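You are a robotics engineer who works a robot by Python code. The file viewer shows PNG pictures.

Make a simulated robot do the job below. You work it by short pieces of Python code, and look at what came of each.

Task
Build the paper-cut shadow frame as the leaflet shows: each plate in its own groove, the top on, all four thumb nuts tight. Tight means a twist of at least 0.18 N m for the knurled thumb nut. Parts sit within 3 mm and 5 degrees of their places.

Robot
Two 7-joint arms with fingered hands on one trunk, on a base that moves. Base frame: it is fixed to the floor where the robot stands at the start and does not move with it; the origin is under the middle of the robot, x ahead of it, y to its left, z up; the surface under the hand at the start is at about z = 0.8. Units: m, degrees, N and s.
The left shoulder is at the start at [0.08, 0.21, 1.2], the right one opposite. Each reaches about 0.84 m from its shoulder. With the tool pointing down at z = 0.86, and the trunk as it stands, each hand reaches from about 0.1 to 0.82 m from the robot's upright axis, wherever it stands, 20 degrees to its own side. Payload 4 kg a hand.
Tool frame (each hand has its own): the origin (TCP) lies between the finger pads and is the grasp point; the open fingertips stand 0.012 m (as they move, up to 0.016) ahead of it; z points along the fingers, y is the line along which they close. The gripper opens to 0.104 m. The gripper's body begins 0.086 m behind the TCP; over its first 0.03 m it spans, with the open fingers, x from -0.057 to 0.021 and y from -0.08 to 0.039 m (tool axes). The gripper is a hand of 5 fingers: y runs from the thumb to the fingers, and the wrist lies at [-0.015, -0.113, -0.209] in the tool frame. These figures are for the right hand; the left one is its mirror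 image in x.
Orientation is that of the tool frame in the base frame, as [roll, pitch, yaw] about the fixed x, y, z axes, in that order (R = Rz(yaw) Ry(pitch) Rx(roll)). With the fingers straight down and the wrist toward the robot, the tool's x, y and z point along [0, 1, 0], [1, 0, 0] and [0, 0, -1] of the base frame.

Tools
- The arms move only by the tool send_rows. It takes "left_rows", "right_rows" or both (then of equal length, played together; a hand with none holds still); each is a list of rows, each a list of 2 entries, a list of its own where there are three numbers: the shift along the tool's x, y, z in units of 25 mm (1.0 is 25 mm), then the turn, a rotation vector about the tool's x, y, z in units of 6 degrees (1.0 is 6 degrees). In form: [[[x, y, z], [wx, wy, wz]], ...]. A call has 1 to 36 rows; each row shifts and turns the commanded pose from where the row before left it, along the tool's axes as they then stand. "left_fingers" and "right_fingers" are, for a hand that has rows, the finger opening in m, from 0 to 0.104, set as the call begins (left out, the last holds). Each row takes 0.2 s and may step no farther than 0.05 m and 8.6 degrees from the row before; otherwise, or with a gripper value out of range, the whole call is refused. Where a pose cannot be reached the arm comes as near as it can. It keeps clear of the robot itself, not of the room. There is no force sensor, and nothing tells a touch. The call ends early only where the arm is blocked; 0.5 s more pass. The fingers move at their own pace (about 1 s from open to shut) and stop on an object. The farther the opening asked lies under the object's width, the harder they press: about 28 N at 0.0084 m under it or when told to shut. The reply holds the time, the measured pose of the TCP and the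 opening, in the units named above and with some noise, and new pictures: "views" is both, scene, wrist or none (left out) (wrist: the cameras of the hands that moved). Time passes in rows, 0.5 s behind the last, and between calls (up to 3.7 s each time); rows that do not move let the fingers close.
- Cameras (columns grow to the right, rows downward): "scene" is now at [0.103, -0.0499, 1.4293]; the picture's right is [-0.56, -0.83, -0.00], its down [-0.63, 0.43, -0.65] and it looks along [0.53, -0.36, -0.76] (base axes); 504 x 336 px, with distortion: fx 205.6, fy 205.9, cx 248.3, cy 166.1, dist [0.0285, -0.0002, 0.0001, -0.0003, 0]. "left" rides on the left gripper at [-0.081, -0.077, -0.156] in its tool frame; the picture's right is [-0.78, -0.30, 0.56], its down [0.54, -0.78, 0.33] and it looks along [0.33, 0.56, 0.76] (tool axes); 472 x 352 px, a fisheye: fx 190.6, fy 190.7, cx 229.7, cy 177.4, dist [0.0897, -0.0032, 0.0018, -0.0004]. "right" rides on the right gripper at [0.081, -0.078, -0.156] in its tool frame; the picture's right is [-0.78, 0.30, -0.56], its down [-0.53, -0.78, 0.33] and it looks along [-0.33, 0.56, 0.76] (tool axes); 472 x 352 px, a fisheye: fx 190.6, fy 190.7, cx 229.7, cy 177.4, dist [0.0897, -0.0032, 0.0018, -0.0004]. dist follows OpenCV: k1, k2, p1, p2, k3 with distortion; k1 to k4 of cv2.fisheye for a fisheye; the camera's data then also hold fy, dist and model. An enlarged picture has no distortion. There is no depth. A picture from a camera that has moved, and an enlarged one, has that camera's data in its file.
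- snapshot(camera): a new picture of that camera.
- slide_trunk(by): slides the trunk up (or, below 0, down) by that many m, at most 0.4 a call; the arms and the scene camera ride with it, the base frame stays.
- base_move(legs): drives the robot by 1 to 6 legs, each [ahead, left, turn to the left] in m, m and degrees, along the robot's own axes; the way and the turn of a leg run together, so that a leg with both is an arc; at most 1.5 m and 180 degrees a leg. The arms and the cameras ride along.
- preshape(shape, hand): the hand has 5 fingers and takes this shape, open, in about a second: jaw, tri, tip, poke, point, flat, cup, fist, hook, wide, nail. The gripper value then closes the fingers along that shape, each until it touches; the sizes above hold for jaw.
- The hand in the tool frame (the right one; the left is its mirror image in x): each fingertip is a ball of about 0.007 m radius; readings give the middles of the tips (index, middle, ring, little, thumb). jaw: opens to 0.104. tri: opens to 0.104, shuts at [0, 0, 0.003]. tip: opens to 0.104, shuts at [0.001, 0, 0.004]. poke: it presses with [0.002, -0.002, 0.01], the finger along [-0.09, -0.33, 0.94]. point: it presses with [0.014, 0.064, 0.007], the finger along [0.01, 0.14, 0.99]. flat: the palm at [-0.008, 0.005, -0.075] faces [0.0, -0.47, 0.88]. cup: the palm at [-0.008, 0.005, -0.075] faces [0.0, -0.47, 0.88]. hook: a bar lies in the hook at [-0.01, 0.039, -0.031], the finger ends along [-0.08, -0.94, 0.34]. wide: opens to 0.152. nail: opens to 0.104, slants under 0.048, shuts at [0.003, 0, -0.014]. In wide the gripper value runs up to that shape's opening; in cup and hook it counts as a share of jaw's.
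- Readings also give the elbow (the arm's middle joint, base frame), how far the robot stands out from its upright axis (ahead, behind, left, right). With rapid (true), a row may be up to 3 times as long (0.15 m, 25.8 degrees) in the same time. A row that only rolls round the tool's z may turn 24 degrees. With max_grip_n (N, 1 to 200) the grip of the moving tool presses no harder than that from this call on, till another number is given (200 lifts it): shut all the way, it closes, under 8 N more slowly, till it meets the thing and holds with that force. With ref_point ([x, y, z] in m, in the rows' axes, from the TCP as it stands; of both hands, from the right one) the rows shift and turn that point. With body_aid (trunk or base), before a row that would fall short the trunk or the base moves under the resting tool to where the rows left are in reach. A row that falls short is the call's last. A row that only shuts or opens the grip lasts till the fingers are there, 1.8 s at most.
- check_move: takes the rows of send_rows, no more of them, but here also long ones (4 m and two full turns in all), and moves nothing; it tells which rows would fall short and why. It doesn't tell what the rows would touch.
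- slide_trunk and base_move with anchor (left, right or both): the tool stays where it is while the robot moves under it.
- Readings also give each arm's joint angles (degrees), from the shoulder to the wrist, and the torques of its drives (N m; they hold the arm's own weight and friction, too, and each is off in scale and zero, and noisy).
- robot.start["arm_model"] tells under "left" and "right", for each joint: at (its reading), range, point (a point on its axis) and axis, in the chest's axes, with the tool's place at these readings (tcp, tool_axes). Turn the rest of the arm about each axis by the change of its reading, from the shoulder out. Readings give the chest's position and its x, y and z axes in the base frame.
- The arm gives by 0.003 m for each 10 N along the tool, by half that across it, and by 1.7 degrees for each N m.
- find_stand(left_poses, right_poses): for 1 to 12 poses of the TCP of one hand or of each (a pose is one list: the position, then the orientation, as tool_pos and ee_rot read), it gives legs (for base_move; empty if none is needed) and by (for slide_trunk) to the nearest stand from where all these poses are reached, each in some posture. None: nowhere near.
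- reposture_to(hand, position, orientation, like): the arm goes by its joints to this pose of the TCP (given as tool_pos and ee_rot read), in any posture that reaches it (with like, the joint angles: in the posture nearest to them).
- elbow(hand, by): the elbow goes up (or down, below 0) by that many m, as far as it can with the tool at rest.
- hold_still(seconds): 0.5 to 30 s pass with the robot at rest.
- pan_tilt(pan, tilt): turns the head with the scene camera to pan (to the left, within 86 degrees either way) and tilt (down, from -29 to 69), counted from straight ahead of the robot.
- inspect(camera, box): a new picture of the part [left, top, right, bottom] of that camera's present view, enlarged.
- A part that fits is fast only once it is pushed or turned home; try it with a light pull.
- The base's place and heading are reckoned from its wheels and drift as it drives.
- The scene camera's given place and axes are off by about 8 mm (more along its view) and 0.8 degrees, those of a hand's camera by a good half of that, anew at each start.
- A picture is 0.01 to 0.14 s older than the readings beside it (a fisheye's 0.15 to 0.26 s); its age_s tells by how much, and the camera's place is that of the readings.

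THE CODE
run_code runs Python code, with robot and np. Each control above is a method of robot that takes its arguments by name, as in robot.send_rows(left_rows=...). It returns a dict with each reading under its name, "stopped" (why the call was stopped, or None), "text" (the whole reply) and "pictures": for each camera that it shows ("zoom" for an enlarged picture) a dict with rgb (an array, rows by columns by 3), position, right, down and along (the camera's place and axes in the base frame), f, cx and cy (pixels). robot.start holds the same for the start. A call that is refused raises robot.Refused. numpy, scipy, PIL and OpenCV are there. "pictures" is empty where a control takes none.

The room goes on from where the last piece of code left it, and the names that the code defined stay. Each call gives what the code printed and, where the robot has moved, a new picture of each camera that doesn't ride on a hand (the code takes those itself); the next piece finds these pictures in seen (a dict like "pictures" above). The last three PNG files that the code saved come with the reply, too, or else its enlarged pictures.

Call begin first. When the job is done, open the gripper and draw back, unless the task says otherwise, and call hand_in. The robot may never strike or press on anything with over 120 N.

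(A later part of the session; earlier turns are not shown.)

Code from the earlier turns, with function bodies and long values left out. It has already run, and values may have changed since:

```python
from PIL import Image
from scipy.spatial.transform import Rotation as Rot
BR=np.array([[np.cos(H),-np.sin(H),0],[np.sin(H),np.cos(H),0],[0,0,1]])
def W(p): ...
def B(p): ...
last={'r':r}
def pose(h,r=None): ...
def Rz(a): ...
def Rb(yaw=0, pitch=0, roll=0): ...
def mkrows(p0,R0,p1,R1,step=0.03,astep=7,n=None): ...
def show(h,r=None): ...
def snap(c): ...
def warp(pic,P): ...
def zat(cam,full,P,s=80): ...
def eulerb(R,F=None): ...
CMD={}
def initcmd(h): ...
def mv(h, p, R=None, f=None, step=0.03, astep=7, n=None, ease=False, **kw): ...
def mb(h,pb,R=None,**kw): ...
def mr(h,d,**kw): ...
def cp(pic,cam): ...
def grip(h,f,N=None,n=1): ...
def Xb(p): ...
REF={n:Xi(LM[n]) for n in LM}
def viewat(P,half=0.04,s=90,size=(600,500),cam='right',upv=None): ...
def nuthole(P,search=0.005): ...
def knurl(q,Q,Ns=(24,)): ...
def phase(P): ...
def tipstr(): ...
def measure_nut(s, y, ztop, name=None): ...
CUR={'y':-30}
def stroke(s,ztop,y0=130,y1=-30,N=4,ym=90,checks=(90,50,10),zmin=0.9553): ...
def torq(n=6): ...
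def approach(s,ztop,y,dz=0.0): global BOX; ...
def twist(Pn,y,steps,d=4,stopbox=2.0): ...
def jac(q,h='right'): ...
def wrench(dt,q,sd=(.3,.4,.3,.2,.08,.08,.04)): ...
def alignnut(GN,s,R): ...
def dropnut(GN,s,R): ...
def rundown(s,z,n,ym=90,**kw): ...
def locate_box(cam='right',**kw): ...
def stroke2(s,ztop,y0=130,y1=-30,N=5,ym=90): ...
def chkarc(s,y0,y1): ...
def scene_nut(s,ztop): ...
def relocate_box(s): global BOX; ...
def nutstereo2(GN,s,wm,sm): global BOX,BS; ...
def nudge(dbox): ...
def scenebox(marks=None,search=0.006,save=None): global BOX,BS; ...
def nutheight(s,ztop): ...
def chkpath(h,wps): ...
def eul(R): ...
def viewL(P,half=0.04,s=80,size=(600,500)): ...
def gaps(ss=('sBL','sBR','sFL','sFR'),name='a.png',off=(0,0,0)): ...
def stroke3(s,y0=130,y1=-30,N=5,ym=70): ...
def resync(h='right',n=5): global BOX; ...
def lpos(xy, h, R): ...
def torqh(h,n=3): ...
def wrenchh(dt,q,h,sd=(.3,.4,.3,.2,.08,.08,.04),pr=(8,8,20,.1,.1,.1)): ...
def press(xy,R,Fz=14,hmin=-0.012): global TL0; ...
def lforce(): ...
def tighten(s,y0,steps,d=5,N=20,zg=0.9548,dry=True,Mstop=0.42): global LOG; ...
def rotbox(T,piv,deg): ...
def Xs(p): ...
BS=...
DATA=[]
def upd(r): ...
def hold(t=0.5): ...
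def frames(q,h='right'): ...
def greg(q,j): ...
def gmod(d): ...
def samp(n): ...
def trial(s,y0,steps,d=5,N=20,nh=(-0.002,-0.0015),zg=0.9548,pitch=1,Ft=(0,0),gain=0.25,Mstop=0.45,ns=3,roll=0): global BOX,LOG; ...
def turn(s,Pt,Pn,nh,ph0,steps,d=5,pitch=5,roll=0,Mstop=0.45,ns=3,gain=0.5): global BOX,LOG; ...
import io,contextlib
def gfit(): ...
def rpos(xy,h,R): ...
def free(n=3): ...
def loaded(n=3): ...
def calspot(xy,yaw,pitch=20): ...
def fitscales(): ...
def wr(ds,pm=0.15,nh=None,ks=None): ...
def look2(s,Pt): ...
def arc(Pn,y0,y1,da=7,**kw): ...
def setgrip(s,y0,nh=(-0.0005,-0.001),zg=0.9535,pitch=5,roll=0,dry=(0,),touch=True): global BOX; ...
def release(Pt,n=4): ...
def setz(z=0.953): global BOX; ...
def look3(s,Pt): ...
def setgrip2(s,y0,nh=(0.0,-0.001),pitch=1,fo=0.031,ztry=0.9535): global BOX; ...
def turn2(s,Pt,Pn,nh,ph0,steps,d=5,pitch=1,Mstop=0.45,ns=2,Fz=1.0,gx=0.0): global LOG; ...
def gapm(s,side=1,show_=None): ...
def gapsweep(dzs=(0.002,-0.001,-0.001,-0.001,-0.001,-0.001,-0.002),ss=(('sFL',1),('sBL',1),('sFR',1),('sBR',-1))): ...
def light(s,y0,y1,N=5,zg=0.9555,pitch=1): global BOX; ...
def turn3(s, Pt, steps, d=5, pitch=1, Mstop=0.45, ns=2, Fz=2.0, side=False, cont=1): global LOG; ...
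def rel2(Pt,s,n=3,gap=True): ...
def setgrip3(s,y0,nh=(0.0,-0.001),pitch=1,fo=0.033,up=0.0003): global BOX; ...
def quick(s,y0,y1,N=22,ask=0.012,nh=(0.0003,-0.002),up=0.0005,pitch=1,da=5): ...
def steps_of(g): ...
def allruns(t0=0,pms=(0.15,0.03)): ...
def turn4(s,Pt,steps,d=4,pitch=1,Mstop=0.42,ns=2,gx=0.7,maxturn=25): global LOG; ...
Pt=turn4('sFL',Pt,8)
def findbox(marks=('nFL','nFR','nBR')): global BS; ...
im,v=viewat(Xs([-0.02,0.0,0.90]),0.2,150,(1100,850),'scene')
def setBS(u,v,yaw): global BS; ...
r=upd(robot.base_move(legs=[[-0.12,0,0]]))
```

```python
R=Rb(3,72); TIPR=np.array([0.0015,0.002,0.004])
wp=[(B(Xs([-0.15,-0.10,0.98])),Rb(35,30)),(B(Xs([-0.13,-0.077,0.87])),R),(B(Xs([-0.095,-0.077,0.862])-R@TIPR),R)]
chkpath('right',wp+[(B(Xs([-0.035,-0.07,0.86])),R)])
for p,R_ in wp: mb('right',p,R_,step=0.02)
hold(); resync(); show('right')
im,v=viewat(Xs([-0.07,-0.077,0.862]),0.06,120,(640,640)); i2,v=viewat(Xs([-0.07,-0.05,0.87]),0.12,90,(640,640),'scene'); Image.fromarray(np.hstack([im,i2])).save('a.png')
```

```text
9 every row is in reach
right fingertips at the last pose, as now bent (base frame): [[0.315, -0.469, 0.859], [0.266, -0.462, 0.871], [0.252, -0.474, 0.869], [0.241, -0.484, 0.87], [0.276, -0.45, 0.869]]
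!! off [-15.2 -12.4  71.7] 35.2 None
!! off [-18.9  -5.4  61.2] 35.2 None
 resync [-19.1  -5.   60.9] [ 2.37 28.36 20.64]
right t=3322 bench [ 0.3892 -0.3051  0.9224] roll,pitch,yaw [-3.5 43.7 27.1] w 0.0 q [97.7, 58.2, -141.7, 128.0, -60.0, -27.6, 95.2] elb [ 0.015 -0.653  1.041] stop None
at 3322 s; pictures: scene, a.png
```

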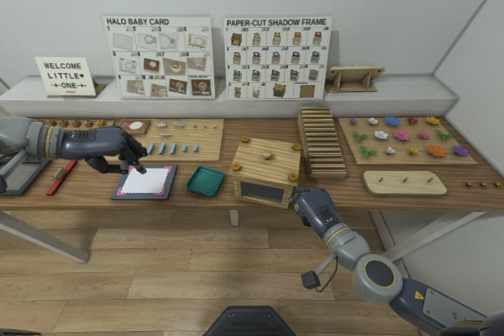

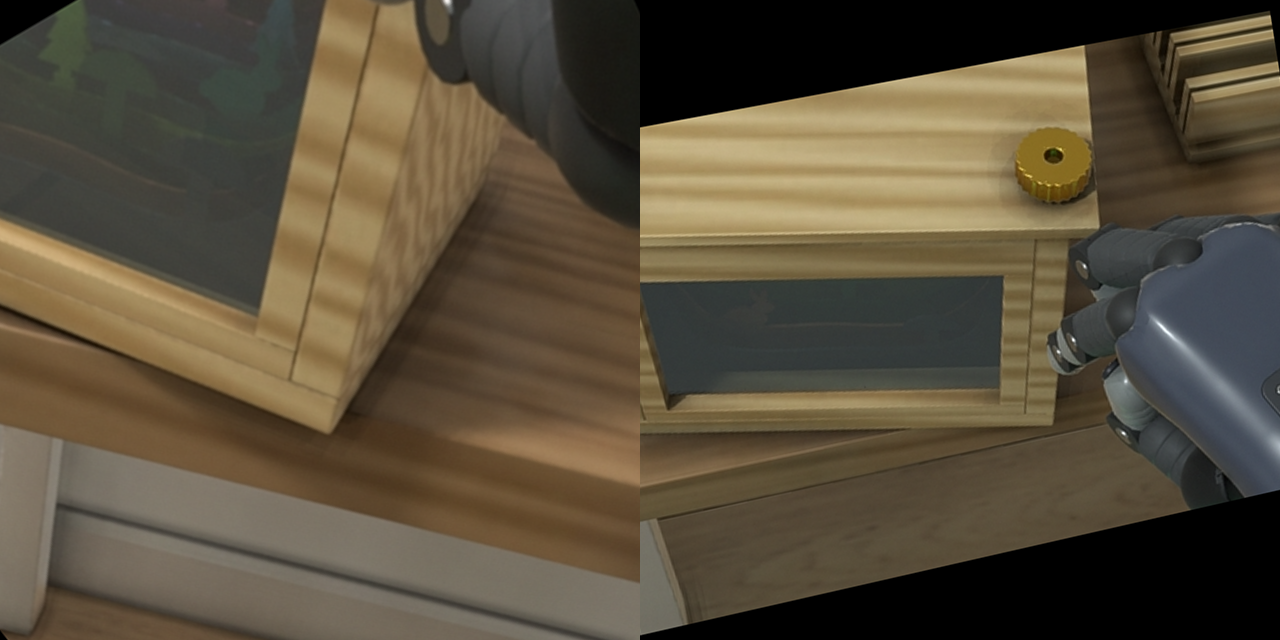

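```python
initcmd('right'); BOX=(BS[0].copy(),BS[1].copy()); print(last['r']['text'][:200])
def chkfine(h,wps,step=0.02,astep=7):
    p0,R0=CMD[h]; rows=[]
    for p,R in wps:
        p=W(np.array(p,float)); rows+=mkrows(p0,R0,p,R,step,astep); p0,R0=p,R
    t=robot.check_move(**{h+'_rows':rows[:36]})['text']; print(len(rows),t[:260].split('\n')[0]); return t.startswith('every row')
for yw,pt in [(3,72),(10,60),(15,55),(20,60),(25,50)]:
    R=Rb(yw,pt); print(yw,pt,end=' '); chkfine('right',[(B(Xs([-0.12,-0.077,0.875])),R),(B(Xs([-0.095,-0.077,0.862])-R@TIPR),R),(B(Xs([-0.035,-0.07,0.86])),R)])
```

```text
time: 3322.1
left_tool_pos: [0.3897, -0.1134, 1.0462]
left_ee_rot: [158.0, 0.3, -3.6]
left_gripper_width: 0.0
left_shape: poke
left_fingertips: [[-0.0024, 0.0004, 0.0028], [0.0085, -0.0038, -0.0475], 
3 72 12 right hand would fall short: row 2, 3, 4, 5, 6 (row 2: joint 3 at its end (1 is at the shoulder); short by 0.008 m and 6.0 degrees; another posture of the arm reaches the last pose; with body_aid the robot looks for a place from which the rows are in reach)
10 60 10 right hand would fall short: row 1, 2, 3, 4 (row 1: joint 3 at its end (1 is at the shoulder); short by 0.003 m and 1.0 degrees; another posture of the arm reaches the last pose; with body_aid the robot looks for a place from which the rows are in reach)
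15 55 9 right hand would fall short: row 1, 2, 3 (row 1: joint 3 at its end (1 is at the shoulder); short by 0.004 m and 1.0 degrees; another posture of the arm reaches the last pose; with body_aid the robot looks for a place from which the rows are in reach)
20 60 9 right hand would fall short: row 1, 2, 3 (row 1: joint 3 at its end (1 is at the shoulder); short by 0.004 m and 1.0 degrees; another posture of the arm reaches the last pose; with body_aid the robot looks for a place from which the rows are in reach)
25 50 9 right hand would fall short: row 2, 3 (row 2: joint 3 at its end (1 is at the shoulder); short by 0.007 m and 1.0 degrees; another posture of the arm reaches the last pose; with body_aid the robot looks for a place from which the rows are in reach)
at 3322 s; pictures: scene
```

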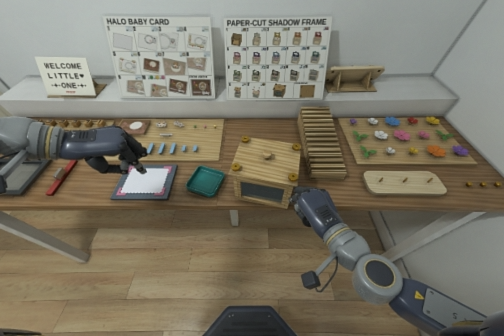

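```python
r=upd(robot.elbow(hand='right',by=-0.12)); hold(); initcmd('right'); show('right')
for yw,pt in [(3,72),(10,60),(20,60)]:
    R=Rb(yw,pt); print(yw,pt,end=' '); chkfine('right',[(B(Xs([-0.125,-0.077,0.875])),R),(B(Xs([-0.095,-0.077,0.862])-R@TIPR),R),(B(Xs([-0.035,-0.07,0.86])),R)])
```

```text
right t=3324 bench [ 0.3892 -0.3051  0.9224] roll,pitch,yaw [-3.5 43.7 27.1] w 0.0 q [106.5, 52.5, -142.3, 127.9, -52.9, -19.8, 82.5] elb [-0.021 -0.627  1.014] stop None
3 72 12 right hand would fall short: row 1, 2, 3, 4, 5, 6 (row 1: joint 1, 3 at its end (1 is at the shoulder); short by 0.003 m and 2.0 degrees; another posture of the arm reaches the last pose; with body_aid the robot looks for a place from which the rows are in rea
10 60 10 right hand would fall short: row 1, 2, 3, 4 (row 1: joint 1, 3 at its end (1 is at the shoulder); short by 0.005 m and 2.0 degrees; another posture of the arm reaches the last pose; with body_aid the robot looks for a place from which the rows are in reach)
20 60 9 right hand would fall short: row 1, 2, 3 (row 1: joint 1, 3 at its end (1 is at the shoulder); short by 0.006 m and 2.0 degrees; another posture of the arm reaches the last pose; with body_aid the robot looks for a place from which the rows are in reach)
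at 3324 s; pictures: scene
```

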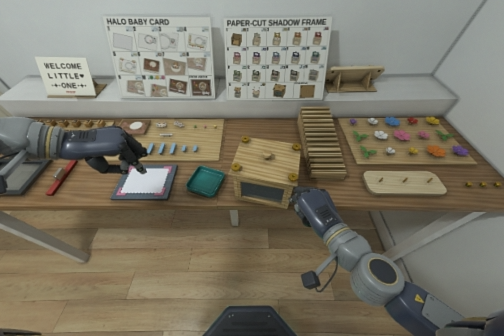

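```python
r=upd(robot.base_move(legs=[[-0.10,0,0]])); print(r['stopped'],r['robot x, y, heading']); hold(); initcmd('left'); initcmd('right'); show('right')
print(scenebox(search=0.008),scenebox(save='b.png')); BOX=(BS[0].copy(),BS[1].copy())
p0=B(CMD['right'][0]); R0=CMD['right'][1]; ok={}
for yw,pt in [(3,72),(10,65),(15,55)]:
    R=Rb(yw,pt); print(yw,pt,end=' '); ok[yw]=chkfine('right',[([0.35,-0.30,0.92],R0),(B(Xs([-0.12,-0.077,0.875])),R),(B(Xs([-0.095,-0.077,0.862])-R@TIPR),R),(B(Xs([-0.035,-0.07,0.86])),R)])
```

```text
None [-0.1822, -0.1153, -23.2]
right t=3326 bench [ 0.2861 -0.3045  0.923 ] roll,pitch,yaw [-3.5 43.8 27.1] w 0.0 q [106.5, 52.5, -142.3, 128.0, -52.9, -19.8, 82.5] elb [-0.122 -0.627  1.015] stop None
(array([ 522. , -245.1,  952.4]), np.float64(-13.36), 4) (array([ 522. , -245.1,  952.4]), np.float64(-13.36), 4)
3 72 16 every row is in reach
10 65 14 every row is in reach
15 55 13 every row is in reach
at 3326 s; pictures: scene, b.png
```

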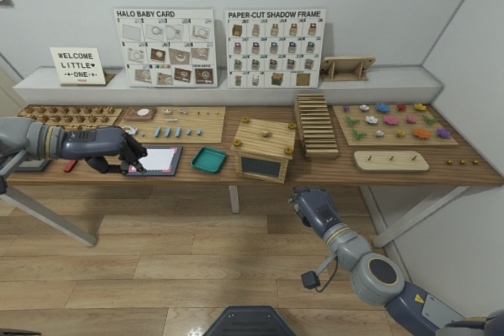

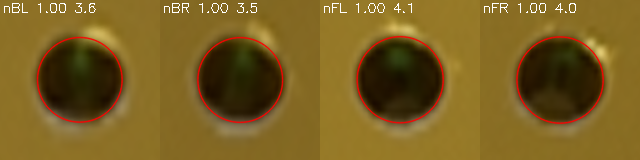

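```python
def mbs(h,p,R=None,**kw):
    mb(h,p,R,**kw); pm,Rm=pose(h)
    if np.linalg.norm(pm-CMD[h][0])>0.008 or np.degrees(Rot.from_matrix(Rm.T@CMD[h][1]).magnitude())>3:
        initcmd(h); raise RuntimeError('fell short')
R=Rb(3,72)
for p,R_ in [([0.35,-0.30,0.92],R0),(B(Xs([-0.12,-0.077,0.875])),R),(B(Xs([-0.095,-0.077,0.862])-R@TIPR),R)]: mbs('right',p,R_,step=0.02)
hold(); resync(); BOX=(BS[0].copy(),BS[1].copy()); show('right')
im,v=viewat(Xs([-0.07,-0.077,0.862]),0.06,120,(640,640)); i2,v=viewat(Xs([-0.07,-0.05,0.87]),0.1,70,(640,640),'scene'); Image.fromarray(np.hstack([im,i2])).save('a.png')
```

```text
resync [ 1.9  1.9 -0.1] [-0.09  0.04  0.  ]
right t=3333 bench [ 0.4092 -0.2979  0.8613] roll,pitch,yaw [-0.3 72.   3.3] w 0.0 q [75.9, 25.3, -126.9, 81.1, -110.9, -58.6, 134.3] elb [-0.022 -0.533  0.919] stop None
at 3333 s; pictures: scene, a.png
```

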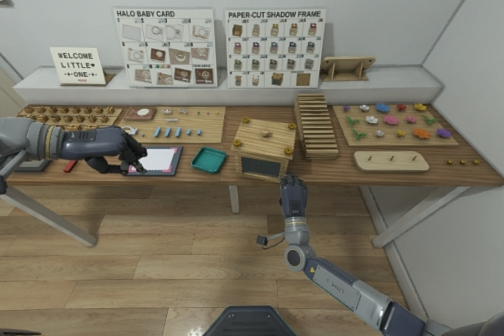

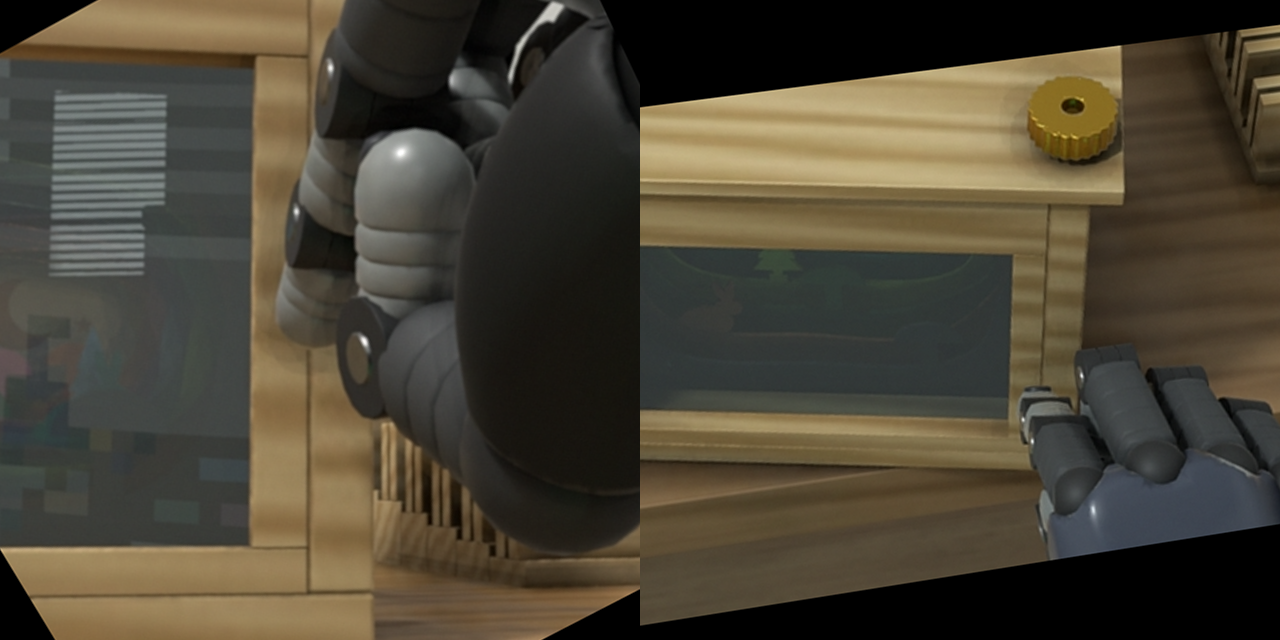

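```python
def tipbox(): return (CMD['right'][0]+CMD['right'][1]@TIPR-BS[0])@BS[1]
mv('right',Xs([-0.084,-0.082,0.862])-R@TIPR,R,step=0.004); hold(); T0,q=torqh('right',2); rate=0
for i in range(18):
    tb=tipbox(); tgt=Xs([tb[0]+0.004,-0.082-0.001*(rate>0.3),0.862])-R@TIPR
    mv('right',tgt,R,step=0.002); t,q=torqh('right',1); w=wrenchh(t-T0,q,'right')
    y0=eulerb(BS[1])[2]; BS=rotbox(BS,(0,0.07),rate*0.8); b=scenebox(); rate=float(np.clip(b[1]-y0,0,1.6))
    print(i,b,'tip',np.round(tipbox()*1000,1),np.round(w[:3],1),np.round(np.array(last['r']['right_fingertips'][0])*1000,1))
    if b[1]>-1.5 or b[2]<2 or np.linalg.norm(w[:3])>14: break
im,v=viewat(Xs([-0.07,-0.077,0.862]),0.06,120,(640,640)); i2,v=viewat(Xs([-0.03,0,0.87]),0.18,110,(640,640),'scene'); Image.fromarray(np.hstack([im,i2])).save('a.png')
```

```text
0 (array([ 521.7, -245.1,  952.4]), np.float64(-13.35), 4) tip [-79.8 -81.9 862. ] [ 3.9 -0.3 -0.9] [ 3.4 -2.   1.7]
1 (array([ 524.5, -246.3,  952.3]), np.float64(-11.77), 4) tip [-80.9 -79.4 862. ] [ 3.3 -0.6  0.6] [ 2.  -0.5  2.6]
2 (array([ 527.1, -247.4,  952.3]), np.float64(-10.3), 4) tip [-81.8 -80.3 862. ] [ 2.6 -2.1 -0.6] [1.9 0.9 2.6]
3 (array([ 528.4, -248.2,  952.3]), np.float64(-9.33), 4) tip [-80.6 -81.1 862.1] [ 3.9 -1.2 -1. ] [2.3 2.  2.8]
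4 (array([ 529.6, -248.5,  952.3]), np.float64(-8.65), 4) tip [-78.9 -81.9 861.9] [ 4.6 -1.  -2.2] [2.  0.1 2.5]
5 (array([ 529.6, -248.6,  952.3]), np.float64(-8.64), 4) tip [-74.9 -83.  862.1] [ 4.4 -1.4 -2. ] [ 3.2 -6.2  0.1]
6 (array([ 531.9, -249. ,  952.3]), np.float64(-7.39), 4) tip [-75.  -80.3 861.9] [ 4.6 -0.1 -0.1] [ 3.7 -6.1  0.3]
7 (array([ 534.3, -249.4,  952.3]), np.float64(-6.19), 4) tip [-75.2 -81.4 862. ] [ 5.9 -0.3  1. ] [ 2.8 -6.   0.5]
8 (array([ 536.5, -250. ,  952.3]), np.float64(-5.07), 4) tip [-75.  -81.2 862. ] [ 5.9 -1.5 -0.1] [ 2.5 -5.9  0. ]
9 (array([ 540.3, -250.9,  952.3]), np.float64(-3.09), 4) tip [-77.7 -79.9 862. ] [5.1 0.5 2. ] [ 3.2 -4.3  0.5]
10 (array([ 545.3, -251.8,  952.3]), np.float64(-0.69), 4) tip [-82.1 -78.9 862. ] [5.7 1.6 2.9] [2.  0.6 2.8]
at 3352 s; pictures: scene, a.png
```

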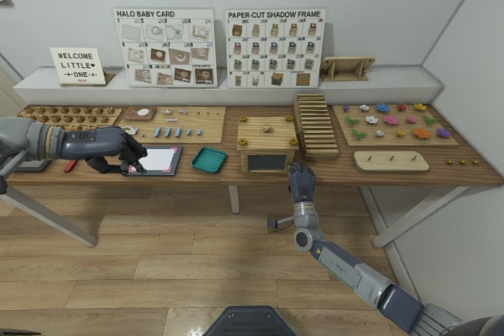

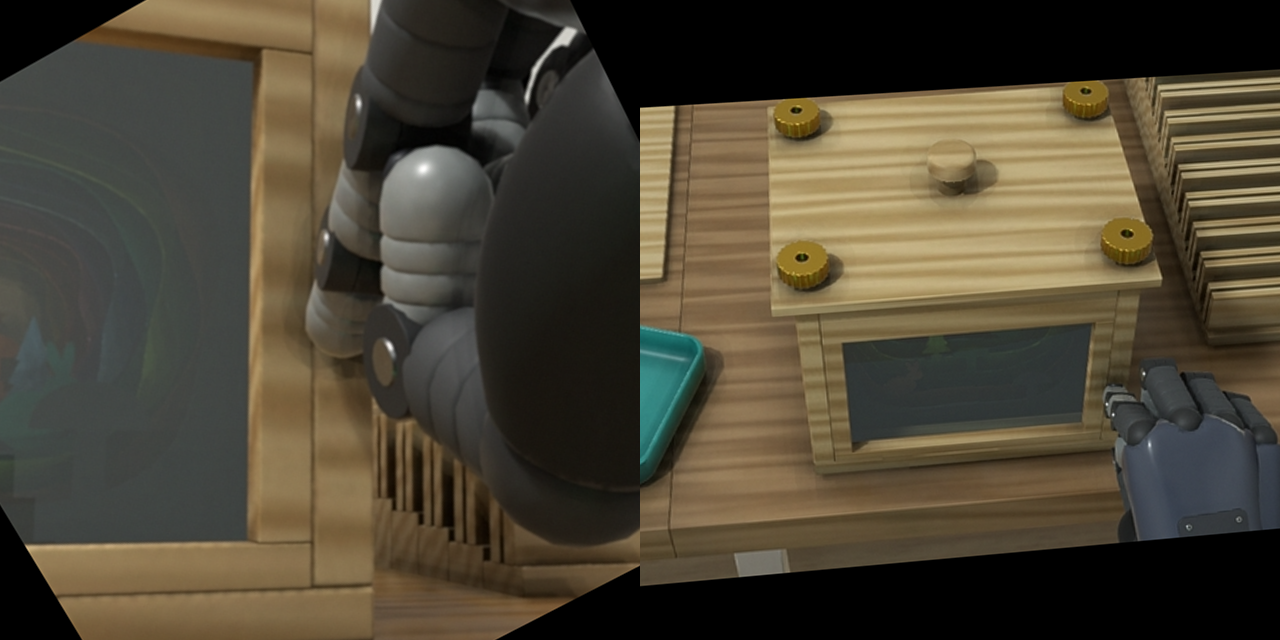

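```python
mr('right',[-0.03,0,0.005],step=0.008); mbs('right',[0.37,-0.33,0.96],Rb(15,55),step=0.02); show('right')
pR=W(np.array([0.27,-0.42,1.04])); RR=Rb(70,5)
try:
    r=upd(robot.reposture_to(hand='right',position=pR.tolist(),orientation=eul(RR),like=[76,90,-81,109,116,-68,-40])); print(r['stopped'])
except robot.Refused as e: print('refused',e)
hold(); initcmd('right'); show('right'); show('left'); print(scenebox())
```

```text
right t=3355 bench [ 0.3681 -0.3311  0.961 ] roll,pitch,yaw [ 0.2 54.8 15.2] w 0.0 q [89.1, 51.6, -128.0, 119.5, -65.4, -32.9, 105.3] elb [-0.052 -0.639  1.006] stop None
None
right t=3361 bench [ 0.2697 -0.4213  1.0398] roll,pitch,yaw [-0.   4.8 70. ] w 0.0 q [81.3, 86.4, -74.4, 107.4, 120.1, -75.2, -44.0] elb [-0.012 -0.69   1.159] stop None
left t=3361 bench [0.2999 0.0517 1.0471] roll,pitch,yaw [ -0.3  22.  -69.9] w 0.0 q [84.9, 102.5, -96.9, 100.1, -20.1, 56.8, 100.5] elb [-0.032  0.323  1.245] stop None
(array([ 545.3, -251.8,  952.3]), np.float64(-0.7), 4)
at 3361 s; pictures: scene, 9653_zoom.png, 9654_zoom.png, 9655_zoom.png
```

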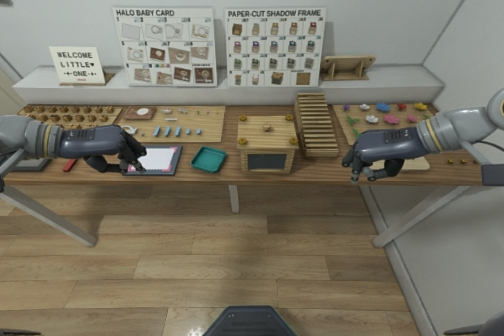

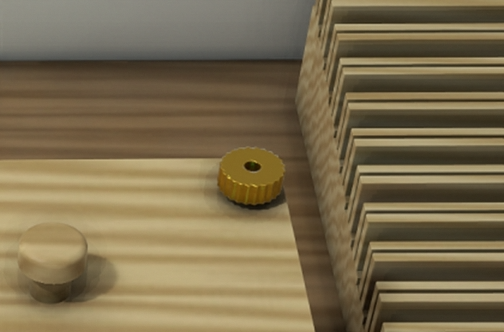

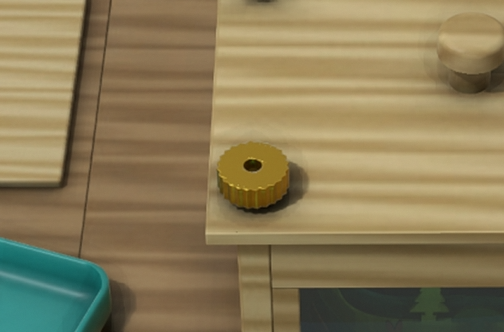

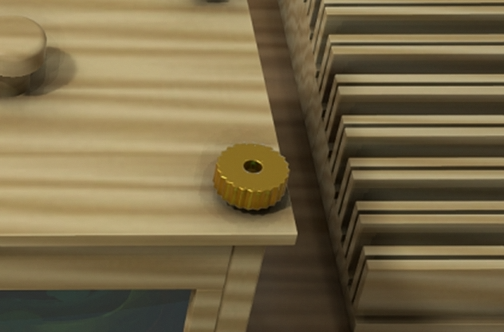

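```python
r=upd(robot.preshape(shape='tri',hand='right')); grip('right',0.042,10,n=2)
r=upd(robot.base_move(legs=[[0.22,0,0]])); print(r['stopped'],r['robot x, y, heading']); hold(); initcmd('left'); initcmd('right'); resync('left',3); resync()
print(scenebox(search=0.008),scenebox()); BOX=(BS[0].copy(),BS[1].copy())
RS=Rb(-65,58); pS=[0.55,-0.088,0.927]
wp=[([0.54,-0.02,1.01],Rb(-68,40)),([0.545,-0.04,0.97],RS),(pS,RS)]
if chkfine('left',wp):
    for p,R_ in wp: mbs('left',p,R_,step=0.02)
hold(); print(B(np.array(snap('left')['position'])))
sh=[]; print([(s,gapm(s,sd,sh)) for s,sd in (('sFL',1),('sBL',1),('sFR',1),('sBR',-1))])
Image.fromarray(np.vstack([np.hstack(sh[:2]),np.hstack(sh[2:])])).save('a.png')
```

```text
None [0.0267, -0.211, -23.8]
 resync [-0.2 -0.   0.1] [ 0. -0. -0.]
 resync [ 0.3 -0.6  0.3] [ 0.01 -0.11  0.  ]
(array([ 546.5, -251.3,  952.4]), np.float64(-0.72), 4) (array([ 546.6, -251.3,  952.5]), np.float64(-0.73), 4)
12 every row is in reach
[0.4048 0.0351 0.9446]
[('sFL', np.float64(3.972)), ('sBL', np.float64(3.895)), ('sFR', np.float64(3.785)), ('sBR', np.float64(3.437))]
at 3375 s; pictures: scene, a.png
```

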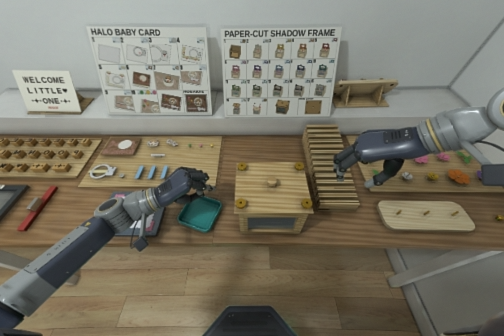

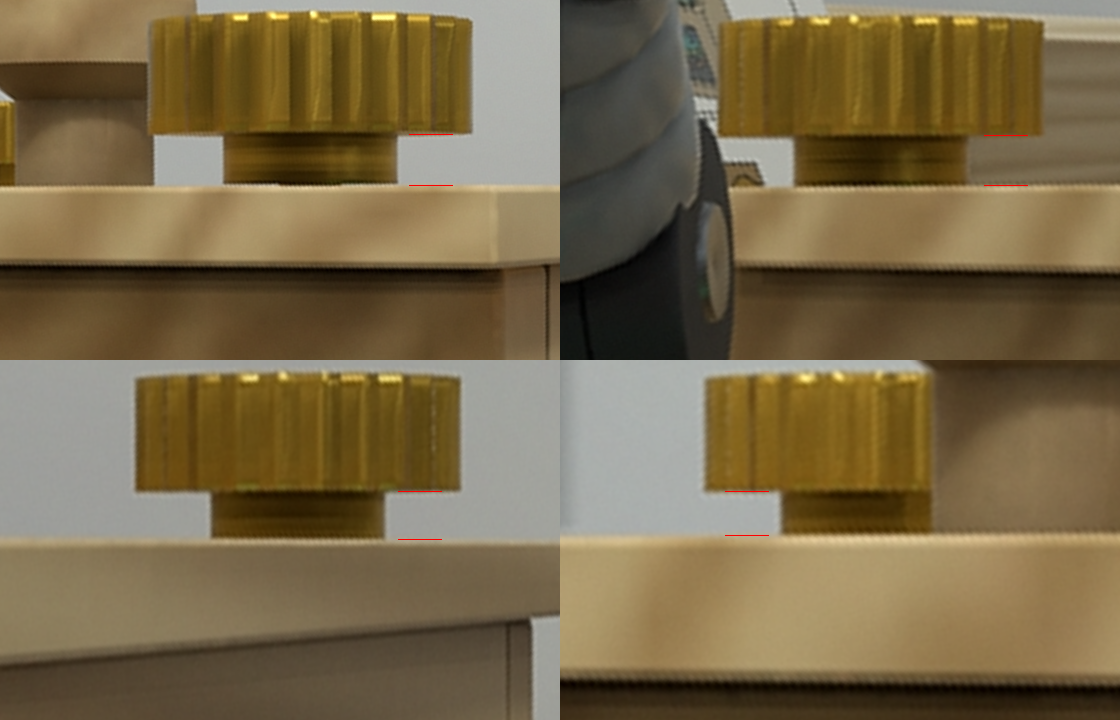

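```python
Bx,sim,O=locate_box(names=['nFL','nFR','nBR','nBL'])
mv('right',Xb([-0.06,-0.05,1.02]),Rb(80,1),step=0.02); mv('right',Xb([-0.06,0.082,0.99]),Rb(80,1),step=0.015); CUR['y']=80; resync(); setz(); Pq=Xb([*REF['sFL'][:2],0.955]); Q=phase(Pq)[2]; print(B(Q-Pq)); BOX=(BOX[0]+Q-Pq,BOX[1])
print('gaps',gapm('sFL'),gapm('sBL'))
Pt=setgrip3('sFL',100,nh=(0.0008,-0.002),up=0.0003,fo=0.038); grip('right',0.0,6); Pt=turn4('sFL',Pt,10,d=6,gx=0,maxturn=90,Mstop=0.2); rel2(Pt,'sFL')
```

```text
box right at [ 546.7 -252.8  953.2] [-0.04  0.14 -0.67] nFL:0.03 nFR:0.01 nBL:0.02
 resync [-1.   0.4  1. ] [0.11 0.17 0.2 ]
[-0.0004 -0.0014  0.    ]
gaps 3.899 3.84
 resync [ 0.3  1.7 -1.4] [ 0.19 -0.05  0.  ]
fz [0.2, 0.3, 0.1, -2.3] z top 0.9554 phase 6.3 nut [ 1.  -1.9] free [-0.   0.1 -0.2  0.   0.  -0. ] [[8.4, 25.3, 4.2], [-8.6, 26.2, 3.8], [0.2, -26.7, 2.6]]
100 turned -0.2(0.05) Mz 0.01/0.03(0.8) Ftool [-0.4  0.  -0.9] nut [ 0.9 -1.7] w15.9 -0.74 [[9.3, 13.1, 4.0], [-8.6, 13.3, 4.1], [0.4, -19.5, 2.3]]
94 turned -3.0(0.04) Mz 0.04/0.08(2.1) Ftool [-0.5 -0.9 -1.3] nut [ 0.8 -2. ] w15.9 -0.73 [[8.3, 13.2, 3.6], [-8.6, 13.3, 4.1], [-0.4, -19.7, 3.2]]
88 turned -10.3(0.05) Mz 0.00/-0.04(2.0) Ftool [-1.9 -1.2  0.9] nut [ 1.4 -1.7] w14.7 -0.74 [[8.5, 12.1, 5.4], [-8.6, 13.3, 4.1], [0.6, -18.8, 3.2]]
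82 turned -16.0(0.05) Mz 0.00/-0.03(1.0) Ftool [-0.9  0.5  1.7] nut [ 1.2 -1.9] w14.4 -0.73 [[8.5, 12.1, 5.4], [-8.6, 13.3, 4.1], [0.6, -18.8, 3.2]]
76 turned -21.0(0.05) Mz 0.04/0.07(2.0) Ftool [-0.6  1.   4.2] nut [ 0.9 -1.9] w14.3 -0.79 [[8.5, 12.1, 5.4], [-8.6, 13.3, 4.1], [-0.7, -19.0, 3.0]]
70 turned -26.7(0.05) Mz 0.01/0.03(0.8) Ftool [-0.8 -0.3  3.7] nut [ 0.9 -1.7] w14.3 -0.79 [[8.5, 12.1, 5.4], [-9.5, 15.7, 4.3], [-0.7, -19.0, 3.0]]
64 turned -35.3(0.05) Mz 0.04/0.04(1.7) Ftool [-0.7 -1.6  2.1] nut [ 1.2 -1.2] w15.5 -0.72 [[8.5, 12.1, 5.4], [-9.5, 15.7, 4.3], [0.7, -19.2, 2.9]]
58 turned -39.2(0.05) Mz 0.04/0.11(2.8) Ftool [-0.7 -1.7  1.5] nut [ 1.  -1.3] w15.4 -0.74 [[8.5, 12.1, 5.4], [-9.5, 15.7, 4.3], [0.7, -19.2, 2.9]]
52 turned -45.5(0.05) Mz 0.03/0.06(1.1) Ftool [-1.4 -1.2 -0.9] nut [ 1.3 -1.6] w15.5 -0.74 [[8.5, 12.1, 5.4], [-9.5, 15.7, 4.3], [0.7, -19.2, 2.9]]
46 turned -51.3(0.05) Mz 0.03/0.05(1.6) Ftool [-1.3 -1.  -1.9] nut [ 1.5 -1.8] w15.4 -0.73 [[8.5, 12.1, 5.4], [-9.5, 15.7, 4.3], [0.7, -19.2, 2.9]]
40 turned -58.2(0.06) Mz 0.06/0.07(1.0) Ftool [-2.5 -1.7  0.6] nut [ 1.3 -1.7] w16.0 -0.73 [[8.5, 12.1, 5.4], [-9.5, 15.7, 4.3], [0.7, -19.2, 2.9]]
held-open [ 0.45 -3.2  -0.53  0.    0.   -0.04] res 1.4 phase 7.9 -> 8.1 gaps FL 3.751 BL 3.850 (array([ 546.5, -251.3,  952.6]), np.float64(-0.73), 1)
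at 3423 s; pictures: scene, 9880_zoom.png, 9881_zoom.png, 9882_zoom.png
```

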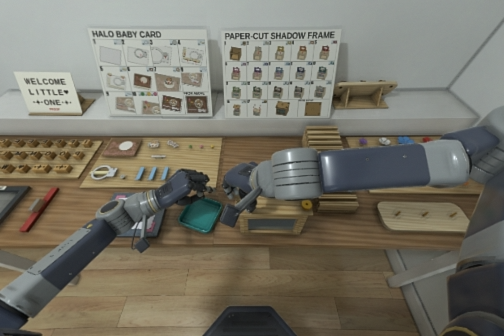

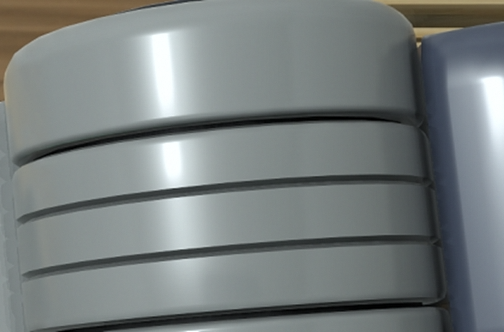

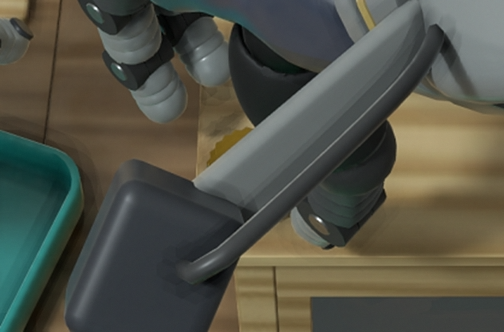

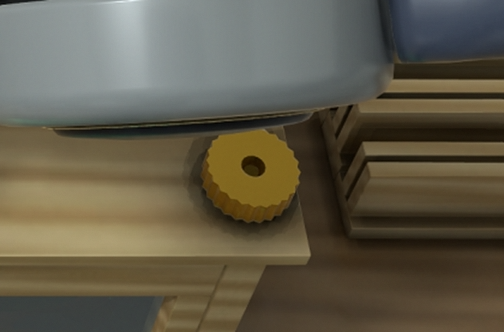

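```python
Pt=setgrip3('sFL',100,nh=(0.001,-0.002),up=0.0003,fo=0.038); grip('right',0.0,7); Pt=turn4('sFL',Pt,15,d=4,gx=0,maxturn=90,Mstop=0.2); rel2(Pt,'sFL')
```

```text
resync [ 1.1 -1.2  0.4] [0.21 0.46 0.1 ]
fz [0.1, 0.1, 0.3, -2.2] z top 0.9553 phase 8.0 nut [-1.  -1.9] free [-0.4 -0.2 -0.8 -0.  -0.  -0. ] [[7.6, 26.3, 4.1], [-8.9, 26.1, 3.5], [0.2, -27.1, 3.1]]
100 turned -0.1(0.06) Mz 0.00/0.04(1.5) Ftool [-0.4  0.9  1. ] nut [-1.2 -1.6] w19.3 -0.74 [[7.9, 13.3, 3.3], [-8.4, 14.5, 4.3], [1.5, -20.0, 2.4]]
96 turned -0.8(0.05) Mz -0.00/0.02(2.0) Ftool [-1.6  2.1  1.4] nut [-1.1 -1.5] w19.4 -0.76 [[8.2, 13.0, 2.9], [-9.0, 13.4, 2.9], [1.0, -20.3, 3.3]]
92 turned -1.9(0.06) Mz 0.04/0.05(0.5) Ftool [-2.1  2.4  2. ] nut [-0.9 -1.4] w19.9 -0.75 [[8.6, 13.1, 2.9], [-9.0, 13.4, 2.9], [1.0, -20.3, 3.3]]
88 turned -4.9(0.06) Mz 0.01/0.00(0.6) Ftool [-1.5  0.8  1.5] nut [-0.4 -1.7] w17.7 -0.73 [[8.5, 13.2, 3.9], [-7.8, 14.1, 4.0], [-0.7, -19.6, 2.4]]
84 turned -8.3(0.06) Mz 0.04/-0.00(1.6) Ftool [-3.   1.6  1. ] nut [-0.2 -1.7] w16.8 -0.74 [[8.5, 13.2, 3.9], [-7.8, 14.1, 4.0], [-0.5, -19.8, 2.1]]
80 turned -12.4(0.06) Mz 0.04/0.02(0.4) Ftool [-3.2  0.9  1.8] nut [-0.1 -1.4] w17.0 -0.75 [[8.5, 13.2, 3.9], [-8.1, 15.0, 3.8], [-0.6, -19.1, 3.1]]
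76 turned -15.8(0.06) Mz 0.05/0.07(0.6) Ftool [-3.3  0.3  1.1] nut [-0.1 -1.3] w16.6 -0.74 [[8.5, 13.2, 3.9], [-8.1, 15.0, 3.8], [-0.6, -19.1, 3.1]]
72 turned -18.6(0.05) Mz 0.06/0.07(2.3) Ftool [-2.9  2.2  1.5] nut [-0.1 -1.7] w16.3 -0.75 [[8.5, 13.2, 3.9], [-9.1, 14.1, 3.9], [-0.6, -19.1, 3.1]]
68 turned -22.9(0.05) Mz 0.06/0.11(2.3) Ftool [-2.8  2.2  0.7] nut [-0.2 -1.8] w16.8 -0.75 [[8.1, 12.9, 4.6], [-9.1, 14.1, 3.9], [0.8, -18.8, 2.4]]
64 turned -23.7(0.05) Mz 0.08/0.11(1.7) Ftool [-3.4  1.3  1. ] nut [-0.5 -1.6] w16.4 -0.73 [[7.7, 11.6, 4.0], [-10.2, 15.0, 4.3], [0.2, -18.9, 2.7]]
60 turned -26.8(0.05) Mz 0.05/0.07(0.9) Ftool [-4.  2.  1.] nut [-0.4 -1.8] w16.3 -0.74 [[7.7, 11.6, 4.0], [-10.2, 15.0, 4.3], [0.2, -18.9, 2.7]]
56 turned -29.8(0.05) Mz 0.05/0.06(0.8) Ftool [-3.3  1.3  0.6] nut [-0.6 -1.7] w16.4 -0.73 [[7.7, 11.6, 4.0], [-10.2, 15.0, 4.3], [0.2, -18.9, 2.7]]
52 turned -35.7(0.05) Mz 0.06/0.10(1.7) Ftool [-2.9  2.1  0.1] nut [-0.4 -1.9] w17.2 -0.73 [[7.7, 11.6, 4.0], [-8.3, 14.6, 4.3], [0.6, -19.2, 3.4]]
48 turned -39.9(0.05) Mz 0.06/0.09(1.0) Ftool [-2.8  1.8 -0. ] nut [-0.3 -1.7] w17.8 -0.73 [[8.9, 11.7, 3.3], [-8.3, 14.6, 4.3], [-0.2, -19.0, 2.2]]
44 turned -41.9(0.04) Mz 0.02/-0.01(2.9) Ftool [-1.2 -1.1 -2.5] nut [-0.6 -1.5] w18.6 -1.19 [[8.5, 13.8, 3.6], [-9.0, 14.8, 4.2], [-0.2, -18.5, 2.8]]
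40 turned -43.3(0.04) Mz 0.05/0.07(1.3) Ftool [-0.7 -0.5 -1.5] nut [-0.7 -1.7] w18.5 -1.19 [[8.5, 13.8, 3.6], [-9.0, 14.8, 4.2], [-0.7, -19.3, 3.0]]
held-open [-0.11 -0.55  1.37  0.01  0.01 -0.08] res 0.4 phase 8.5 -> 9.3 gaps FL 3.709 BL 3.869 (array([ 547.5, -252.4,  952.6]), np.float64(-1.19), 1)
at 3472 s; pictures: scene, 10102_zoom.png, 10103_zoom.png, 10104_zoom.png
```

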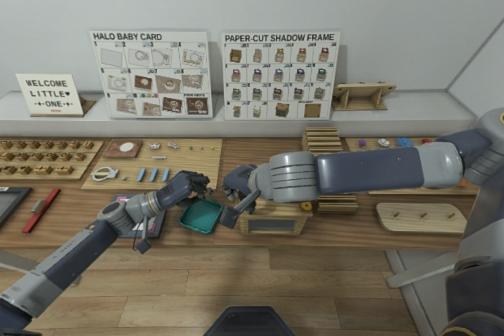

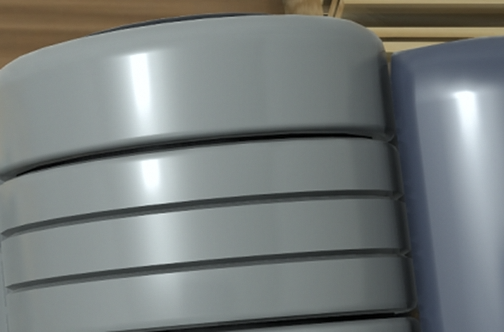

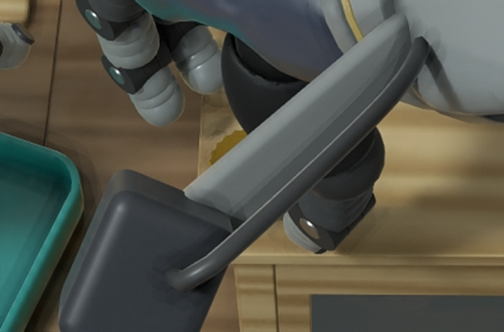

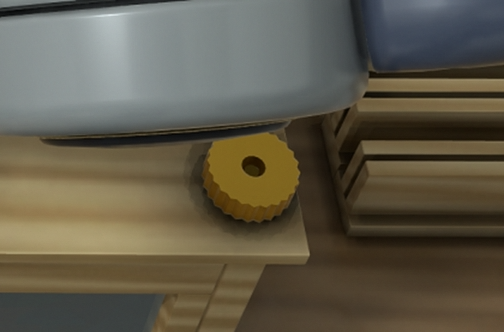

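```python
mr('right',[0,0,0.03],step=0.01); mv('right',Xb([-0.07,-0.07,1.01]),Rb(80,1),step=0.02); CUR['y']=80; print(scenebox())
RP=Rb(-93,22); xy=(0.038,0.033); resync('left',3)
wp=[([0.55,-0.05,1.01],Rb(-75,40)),(B(lpos(xy,0.045,RP)),RP),(B(lpos(xy,0.01,RP)),RP)]
assert chkfine('left',wp)
for p,R_ in wp: mbs('left',p,R_,step=0.015)
resync('left',3); hP=press(xy,RP,Fz=18,hmin=-0.014)
wp=[(B(Xb([-0.095,0.0,1.0])),Rb(80,1)),(B(Xb([-0.085,0.082,0.99])),Rb(80,1)),(B(Xb([-0.062,0.082,0.972])),Rb(80,1))]
assert chkfine('right',wp+[(B(Xb([-0.06,0.082,0.955])),Rb(y,1)) for y in (100,45)])
for p,R_ in wp: mbs('right',p,R_,step=0.012)
CUR['y']=80
def cycle(s,y0,deg,N,d=4,nh=(0.0012,-0.002),pitch=1,up=0.0002,Mstop=0.45,ns=2,gx=0.0,verbose=True):
    with contextlib.redirect_stdout(io.StringIO()): Pt=setgrip3(s,y0,nh=nh,up=up,fo=0.038,pitch=pitch)
    y=y0; R=Rb(y,pitch); b0=scenebox(); pin,amp,Q,q=phase(Pt); php=pin; tot=0; nh_=R.T@(Q-CMD['right'][0]); nh_[2]=0; Pn=CMD['right'][0]+R@nh_
    grip('right',0.0,N); Mmax=0; why='end'; out=[]; n0=len(DATA)
    try:
        for i in range(int(deg/d)+1):
            if i: y-=d; R=Rb(y,pitch); mv('right',Pn-R@nh_,R,astep=6); CUR['y']=y
            ds=samp(ns if i else 1); ph,amp,Q,q=phase(Pt); ih=R.T@(Q-CMD['right'][0]); w,sd,res=wr(ds,nh=ih*[1,1,0]+[0,0,0.004])
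            exp=-d*0.5 if i else 0; tot+=(ph-php-exp+7.5)%15-7.5+exp; php=ph
            F=R.T@W(w[:3]); tp=np.array(last['r']['right_fingertips'])[[0,1,4]]; Rr=np.hypot(*(tp[:,:2]-ih[:2]).T)*1000; M=-w[5]
            out.append('  %d t%.1f M%.2f(%.0f) F%s nut%s R%s tx%.1f'%(y,tot,M,res,np.round(F,1),np.round(ih[:2]*1000,1),np.round(Rr,1),tp[2,0]*1000))
            if np.linalg.norm(Q-Pt)<0.003: Pt=Q
            Pn=Pn+R@np.clip(np.array([-gx*F[0],-0.1*F[1],-0.15*min(F[2],0)]),-0.8,0.8)/1000
            if Rr[2]<14.8 or Rr[1]<14.8 or Rr[0]<14.0 or Rr.mean()<15.5: why='sinking'; break
            if F[2]>5 or np.hypot(*F[:2])>8.5: why='force'; break
            if N>12 and Mmax-M>0.1: why='drop'; break
            Mmax=max(M,Mmax)
            if M>Mstop: why='enough'; break
    finally:
        grip('right',0.038,n=2)
    hold(); DATA[-1]['bad']=True; p2=phase(Pt)[0]; tot+=(p2-php+7.5)%15-7.5; grip('right',0.042,n=1); mr('right',[0,0,0.008],step=0.004); samp(2); b=scenebox()
    if verbose: print('\n'.join(out))
    print('%s N%d %d->%d: net %.1f Mmax %.2f (%s) phase %.1f->%.1f box'%(s,N,y0,y,tot,Mmax,why,pin,p2),b[0][:2],b[1],b[2])
    assert np.linalg.norm((b[0]-b0[0])[:2])<3 and abs(b[1]-b0[1])<1,'box moved'
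    return tot,Mmax
cycle('sFL',95,45,10,d=5); print(lforce())
```

```text
(array([ 547.5, -252.4,  952.5]), np.float64(-1.2), 3)
 resync [0.5 0.9 0.8] [ 0.1 -0.1 -0.3]
16 every row is in reach
 resync [ 0.2 -2.4 -0.2] [-0.15  0.07 -0.1 ]
 h 1 F [-0.3 -0.8 -0.6] z read 0.7 tip [-2.4  0.4  2.8]
 h -1 F [ 0.3 -0.6 -3.7] z read 1.1 tip [-2.4  0.4  2.8]
 h -3 F [ 0.2 -1.1 -6.3] z read 3.8 tip [-1.8  1.8  5.6]
 h -5 F [-0.1 -0.4 -8.3] z read 4.5 tip [-2.3  1.1  3.5]
!! off [-0.1  2.4  6.9] 0.6 None
 h -7 F [ -0.3  -2.1 -13.3] z read 6.8 tip [-1.9  0.9  2.9]
!! off [-0.6  2.5  8.2] 0.6 None
 h -9 F [  0.6  -3.8 -15. ] z read 8.6 tip [-1.5  2.8  4.2]
!! off [-0.2  3.5 10.4] 0.8 None
 h -11 F [  1.8  -5.3 -19.7] z read 9.6 tip [-1.9  1.9  2.4]
22 every row is in reach
  95 t-0.2 M0.01(3) F[-1.3  0.2  2.6] nut[ 0.4 -1.5] R[17.2 19.1 18.3] tx0.5
  90 t-0.4 M0.02(0) F[-0.8 -0.1 -0. ] nut[-0.3 -1.6] R[16.2 18.8 18.5] tx-1.0
  85 t-3.1 M0.05(1) F[-1.3 -0.9 -0.3] nut[-0.2 -1.5] R[16.2 18.2 17.6] tx-0.7
  80 t-7.4 M0.06(1) F[-1.  -2.2  0.1] nut[-0.2 -1.3] R[16.1 18.  17.9] tx-0.7
  75 t-10.5 M0.08(3) F[-2.3 -0.9 -0. ] nut[-0.9 -1.5] R[16.  18.7 16.8] tx1.3
  70 t-9.8 M0.07(1) F[-3.7 -1.3 -0.1] nut[-1.2 -1.6] R[16.  17.6 16.6] tx0.0
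  65 t-13.8 M0.11(1) F[-4.5 -0.1  0.3] nut[-0.8 -2.1] R[16.1 19.9 17.8] tx0.0
  60 t-15.4 M0.07(1) F[-3.9 -0.3  0. ] nut[-0.7 -1.6] R[15.9 19.  18.7] tx-1.3
  55 t-17.0 M0.07(1) F[-2.5  3.1  1.5] nut[ 0.9 -1.2] R[13.9 16.4 18.1] tx-1.1
sFL N10 95->55: net -15.7 Mmax 0.11 (sinking) phase 9.1->8.4 box [ 547.5 -252.7] -1.26 2
[  1.5  -5.1 -19.2]
at 3538 s; pictures: scene, 10247_zoom.png, 10248_zoom.png, 10249_zoom.png
```

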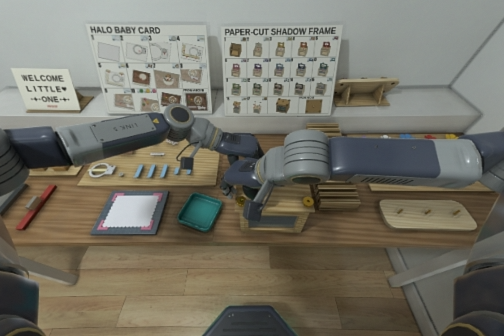

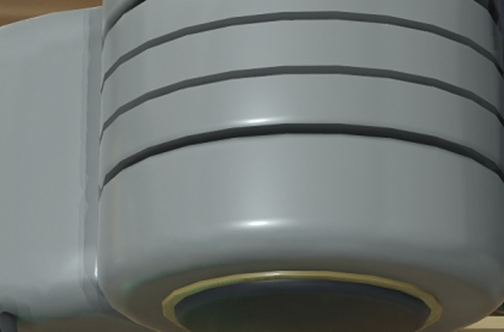

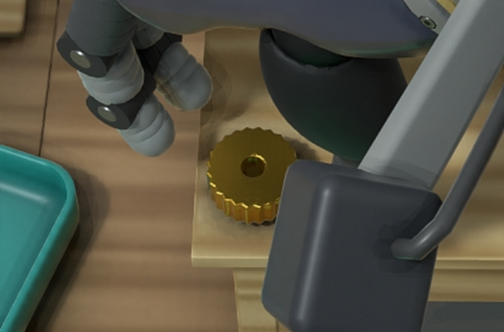

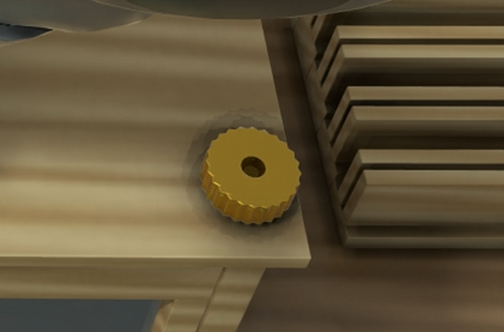

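```python
cycle('sFL',80,24,18,d=4,nh=(0.004,-0.002)); cycle('sFL',80,24,18,d=4,nh=(0.003,-0.002))
```

```text
80 t-0.0 M-0.00(2) F[0.5 0.1 0.2] nut[ 3.5 -1.5] R[17.7 18.7 20.3] tx-1.1
  76 t-0.7 M0.01(1) F[1.1 0.6 0.4] nut[ 4.1 -1.3] R[16.  18.5 19.9] tx-3.4
  72 t-0.6 M0.02(1) F[ 3.7 -0.6  0.9] nut[ 5.1 -1.2] R[16.1 17.4 19.2] tx-5.5
  68 t-0.9 M0.06(1) F[ 5.8 -2.4  2.5] nut[ 6.1 -1.7] R[16.3 19.8 19.5] tx-6.9
  64 t2.3 M-0.03(3) F[ 8.5 -3.4  2.5] nut[ 7.9 -3. ] R[16.2 18.4 20. ] tx-8.5
sFL N18 80->64: net 0.1 Mmax 0.06 (force) phase 8.4->8.5 box [ 547.6 -252.8] -1.27 2
  80 t-0.7 M0.04(2) F[-0.3  0.1  0.7] nut[ 1.8 -1.2] R[16.5 19.2 19.4] tx0.1
  76 t-1.0 M0.04(0) F[-1.6  0.3  0.1] nut[ 1.8 -0.8] R[16.1 18.9 19.5] tx0.1
  72 t-0.2 M0.07(3) F[-1.4  0.2  0.5] nut[ 1.4 -1.2] R[13.5 21.1 17.5] tx1.5
sFL N18 80->72: net 1.2 Mmax 0.04 (sinking) phase 8.6->9.7 box [ 547.6 -253.1] -1.35 2
at 3590 s; pictures: scene, 10392_zoom.png, 10393_zoom.png, 10394_zoom.png
```

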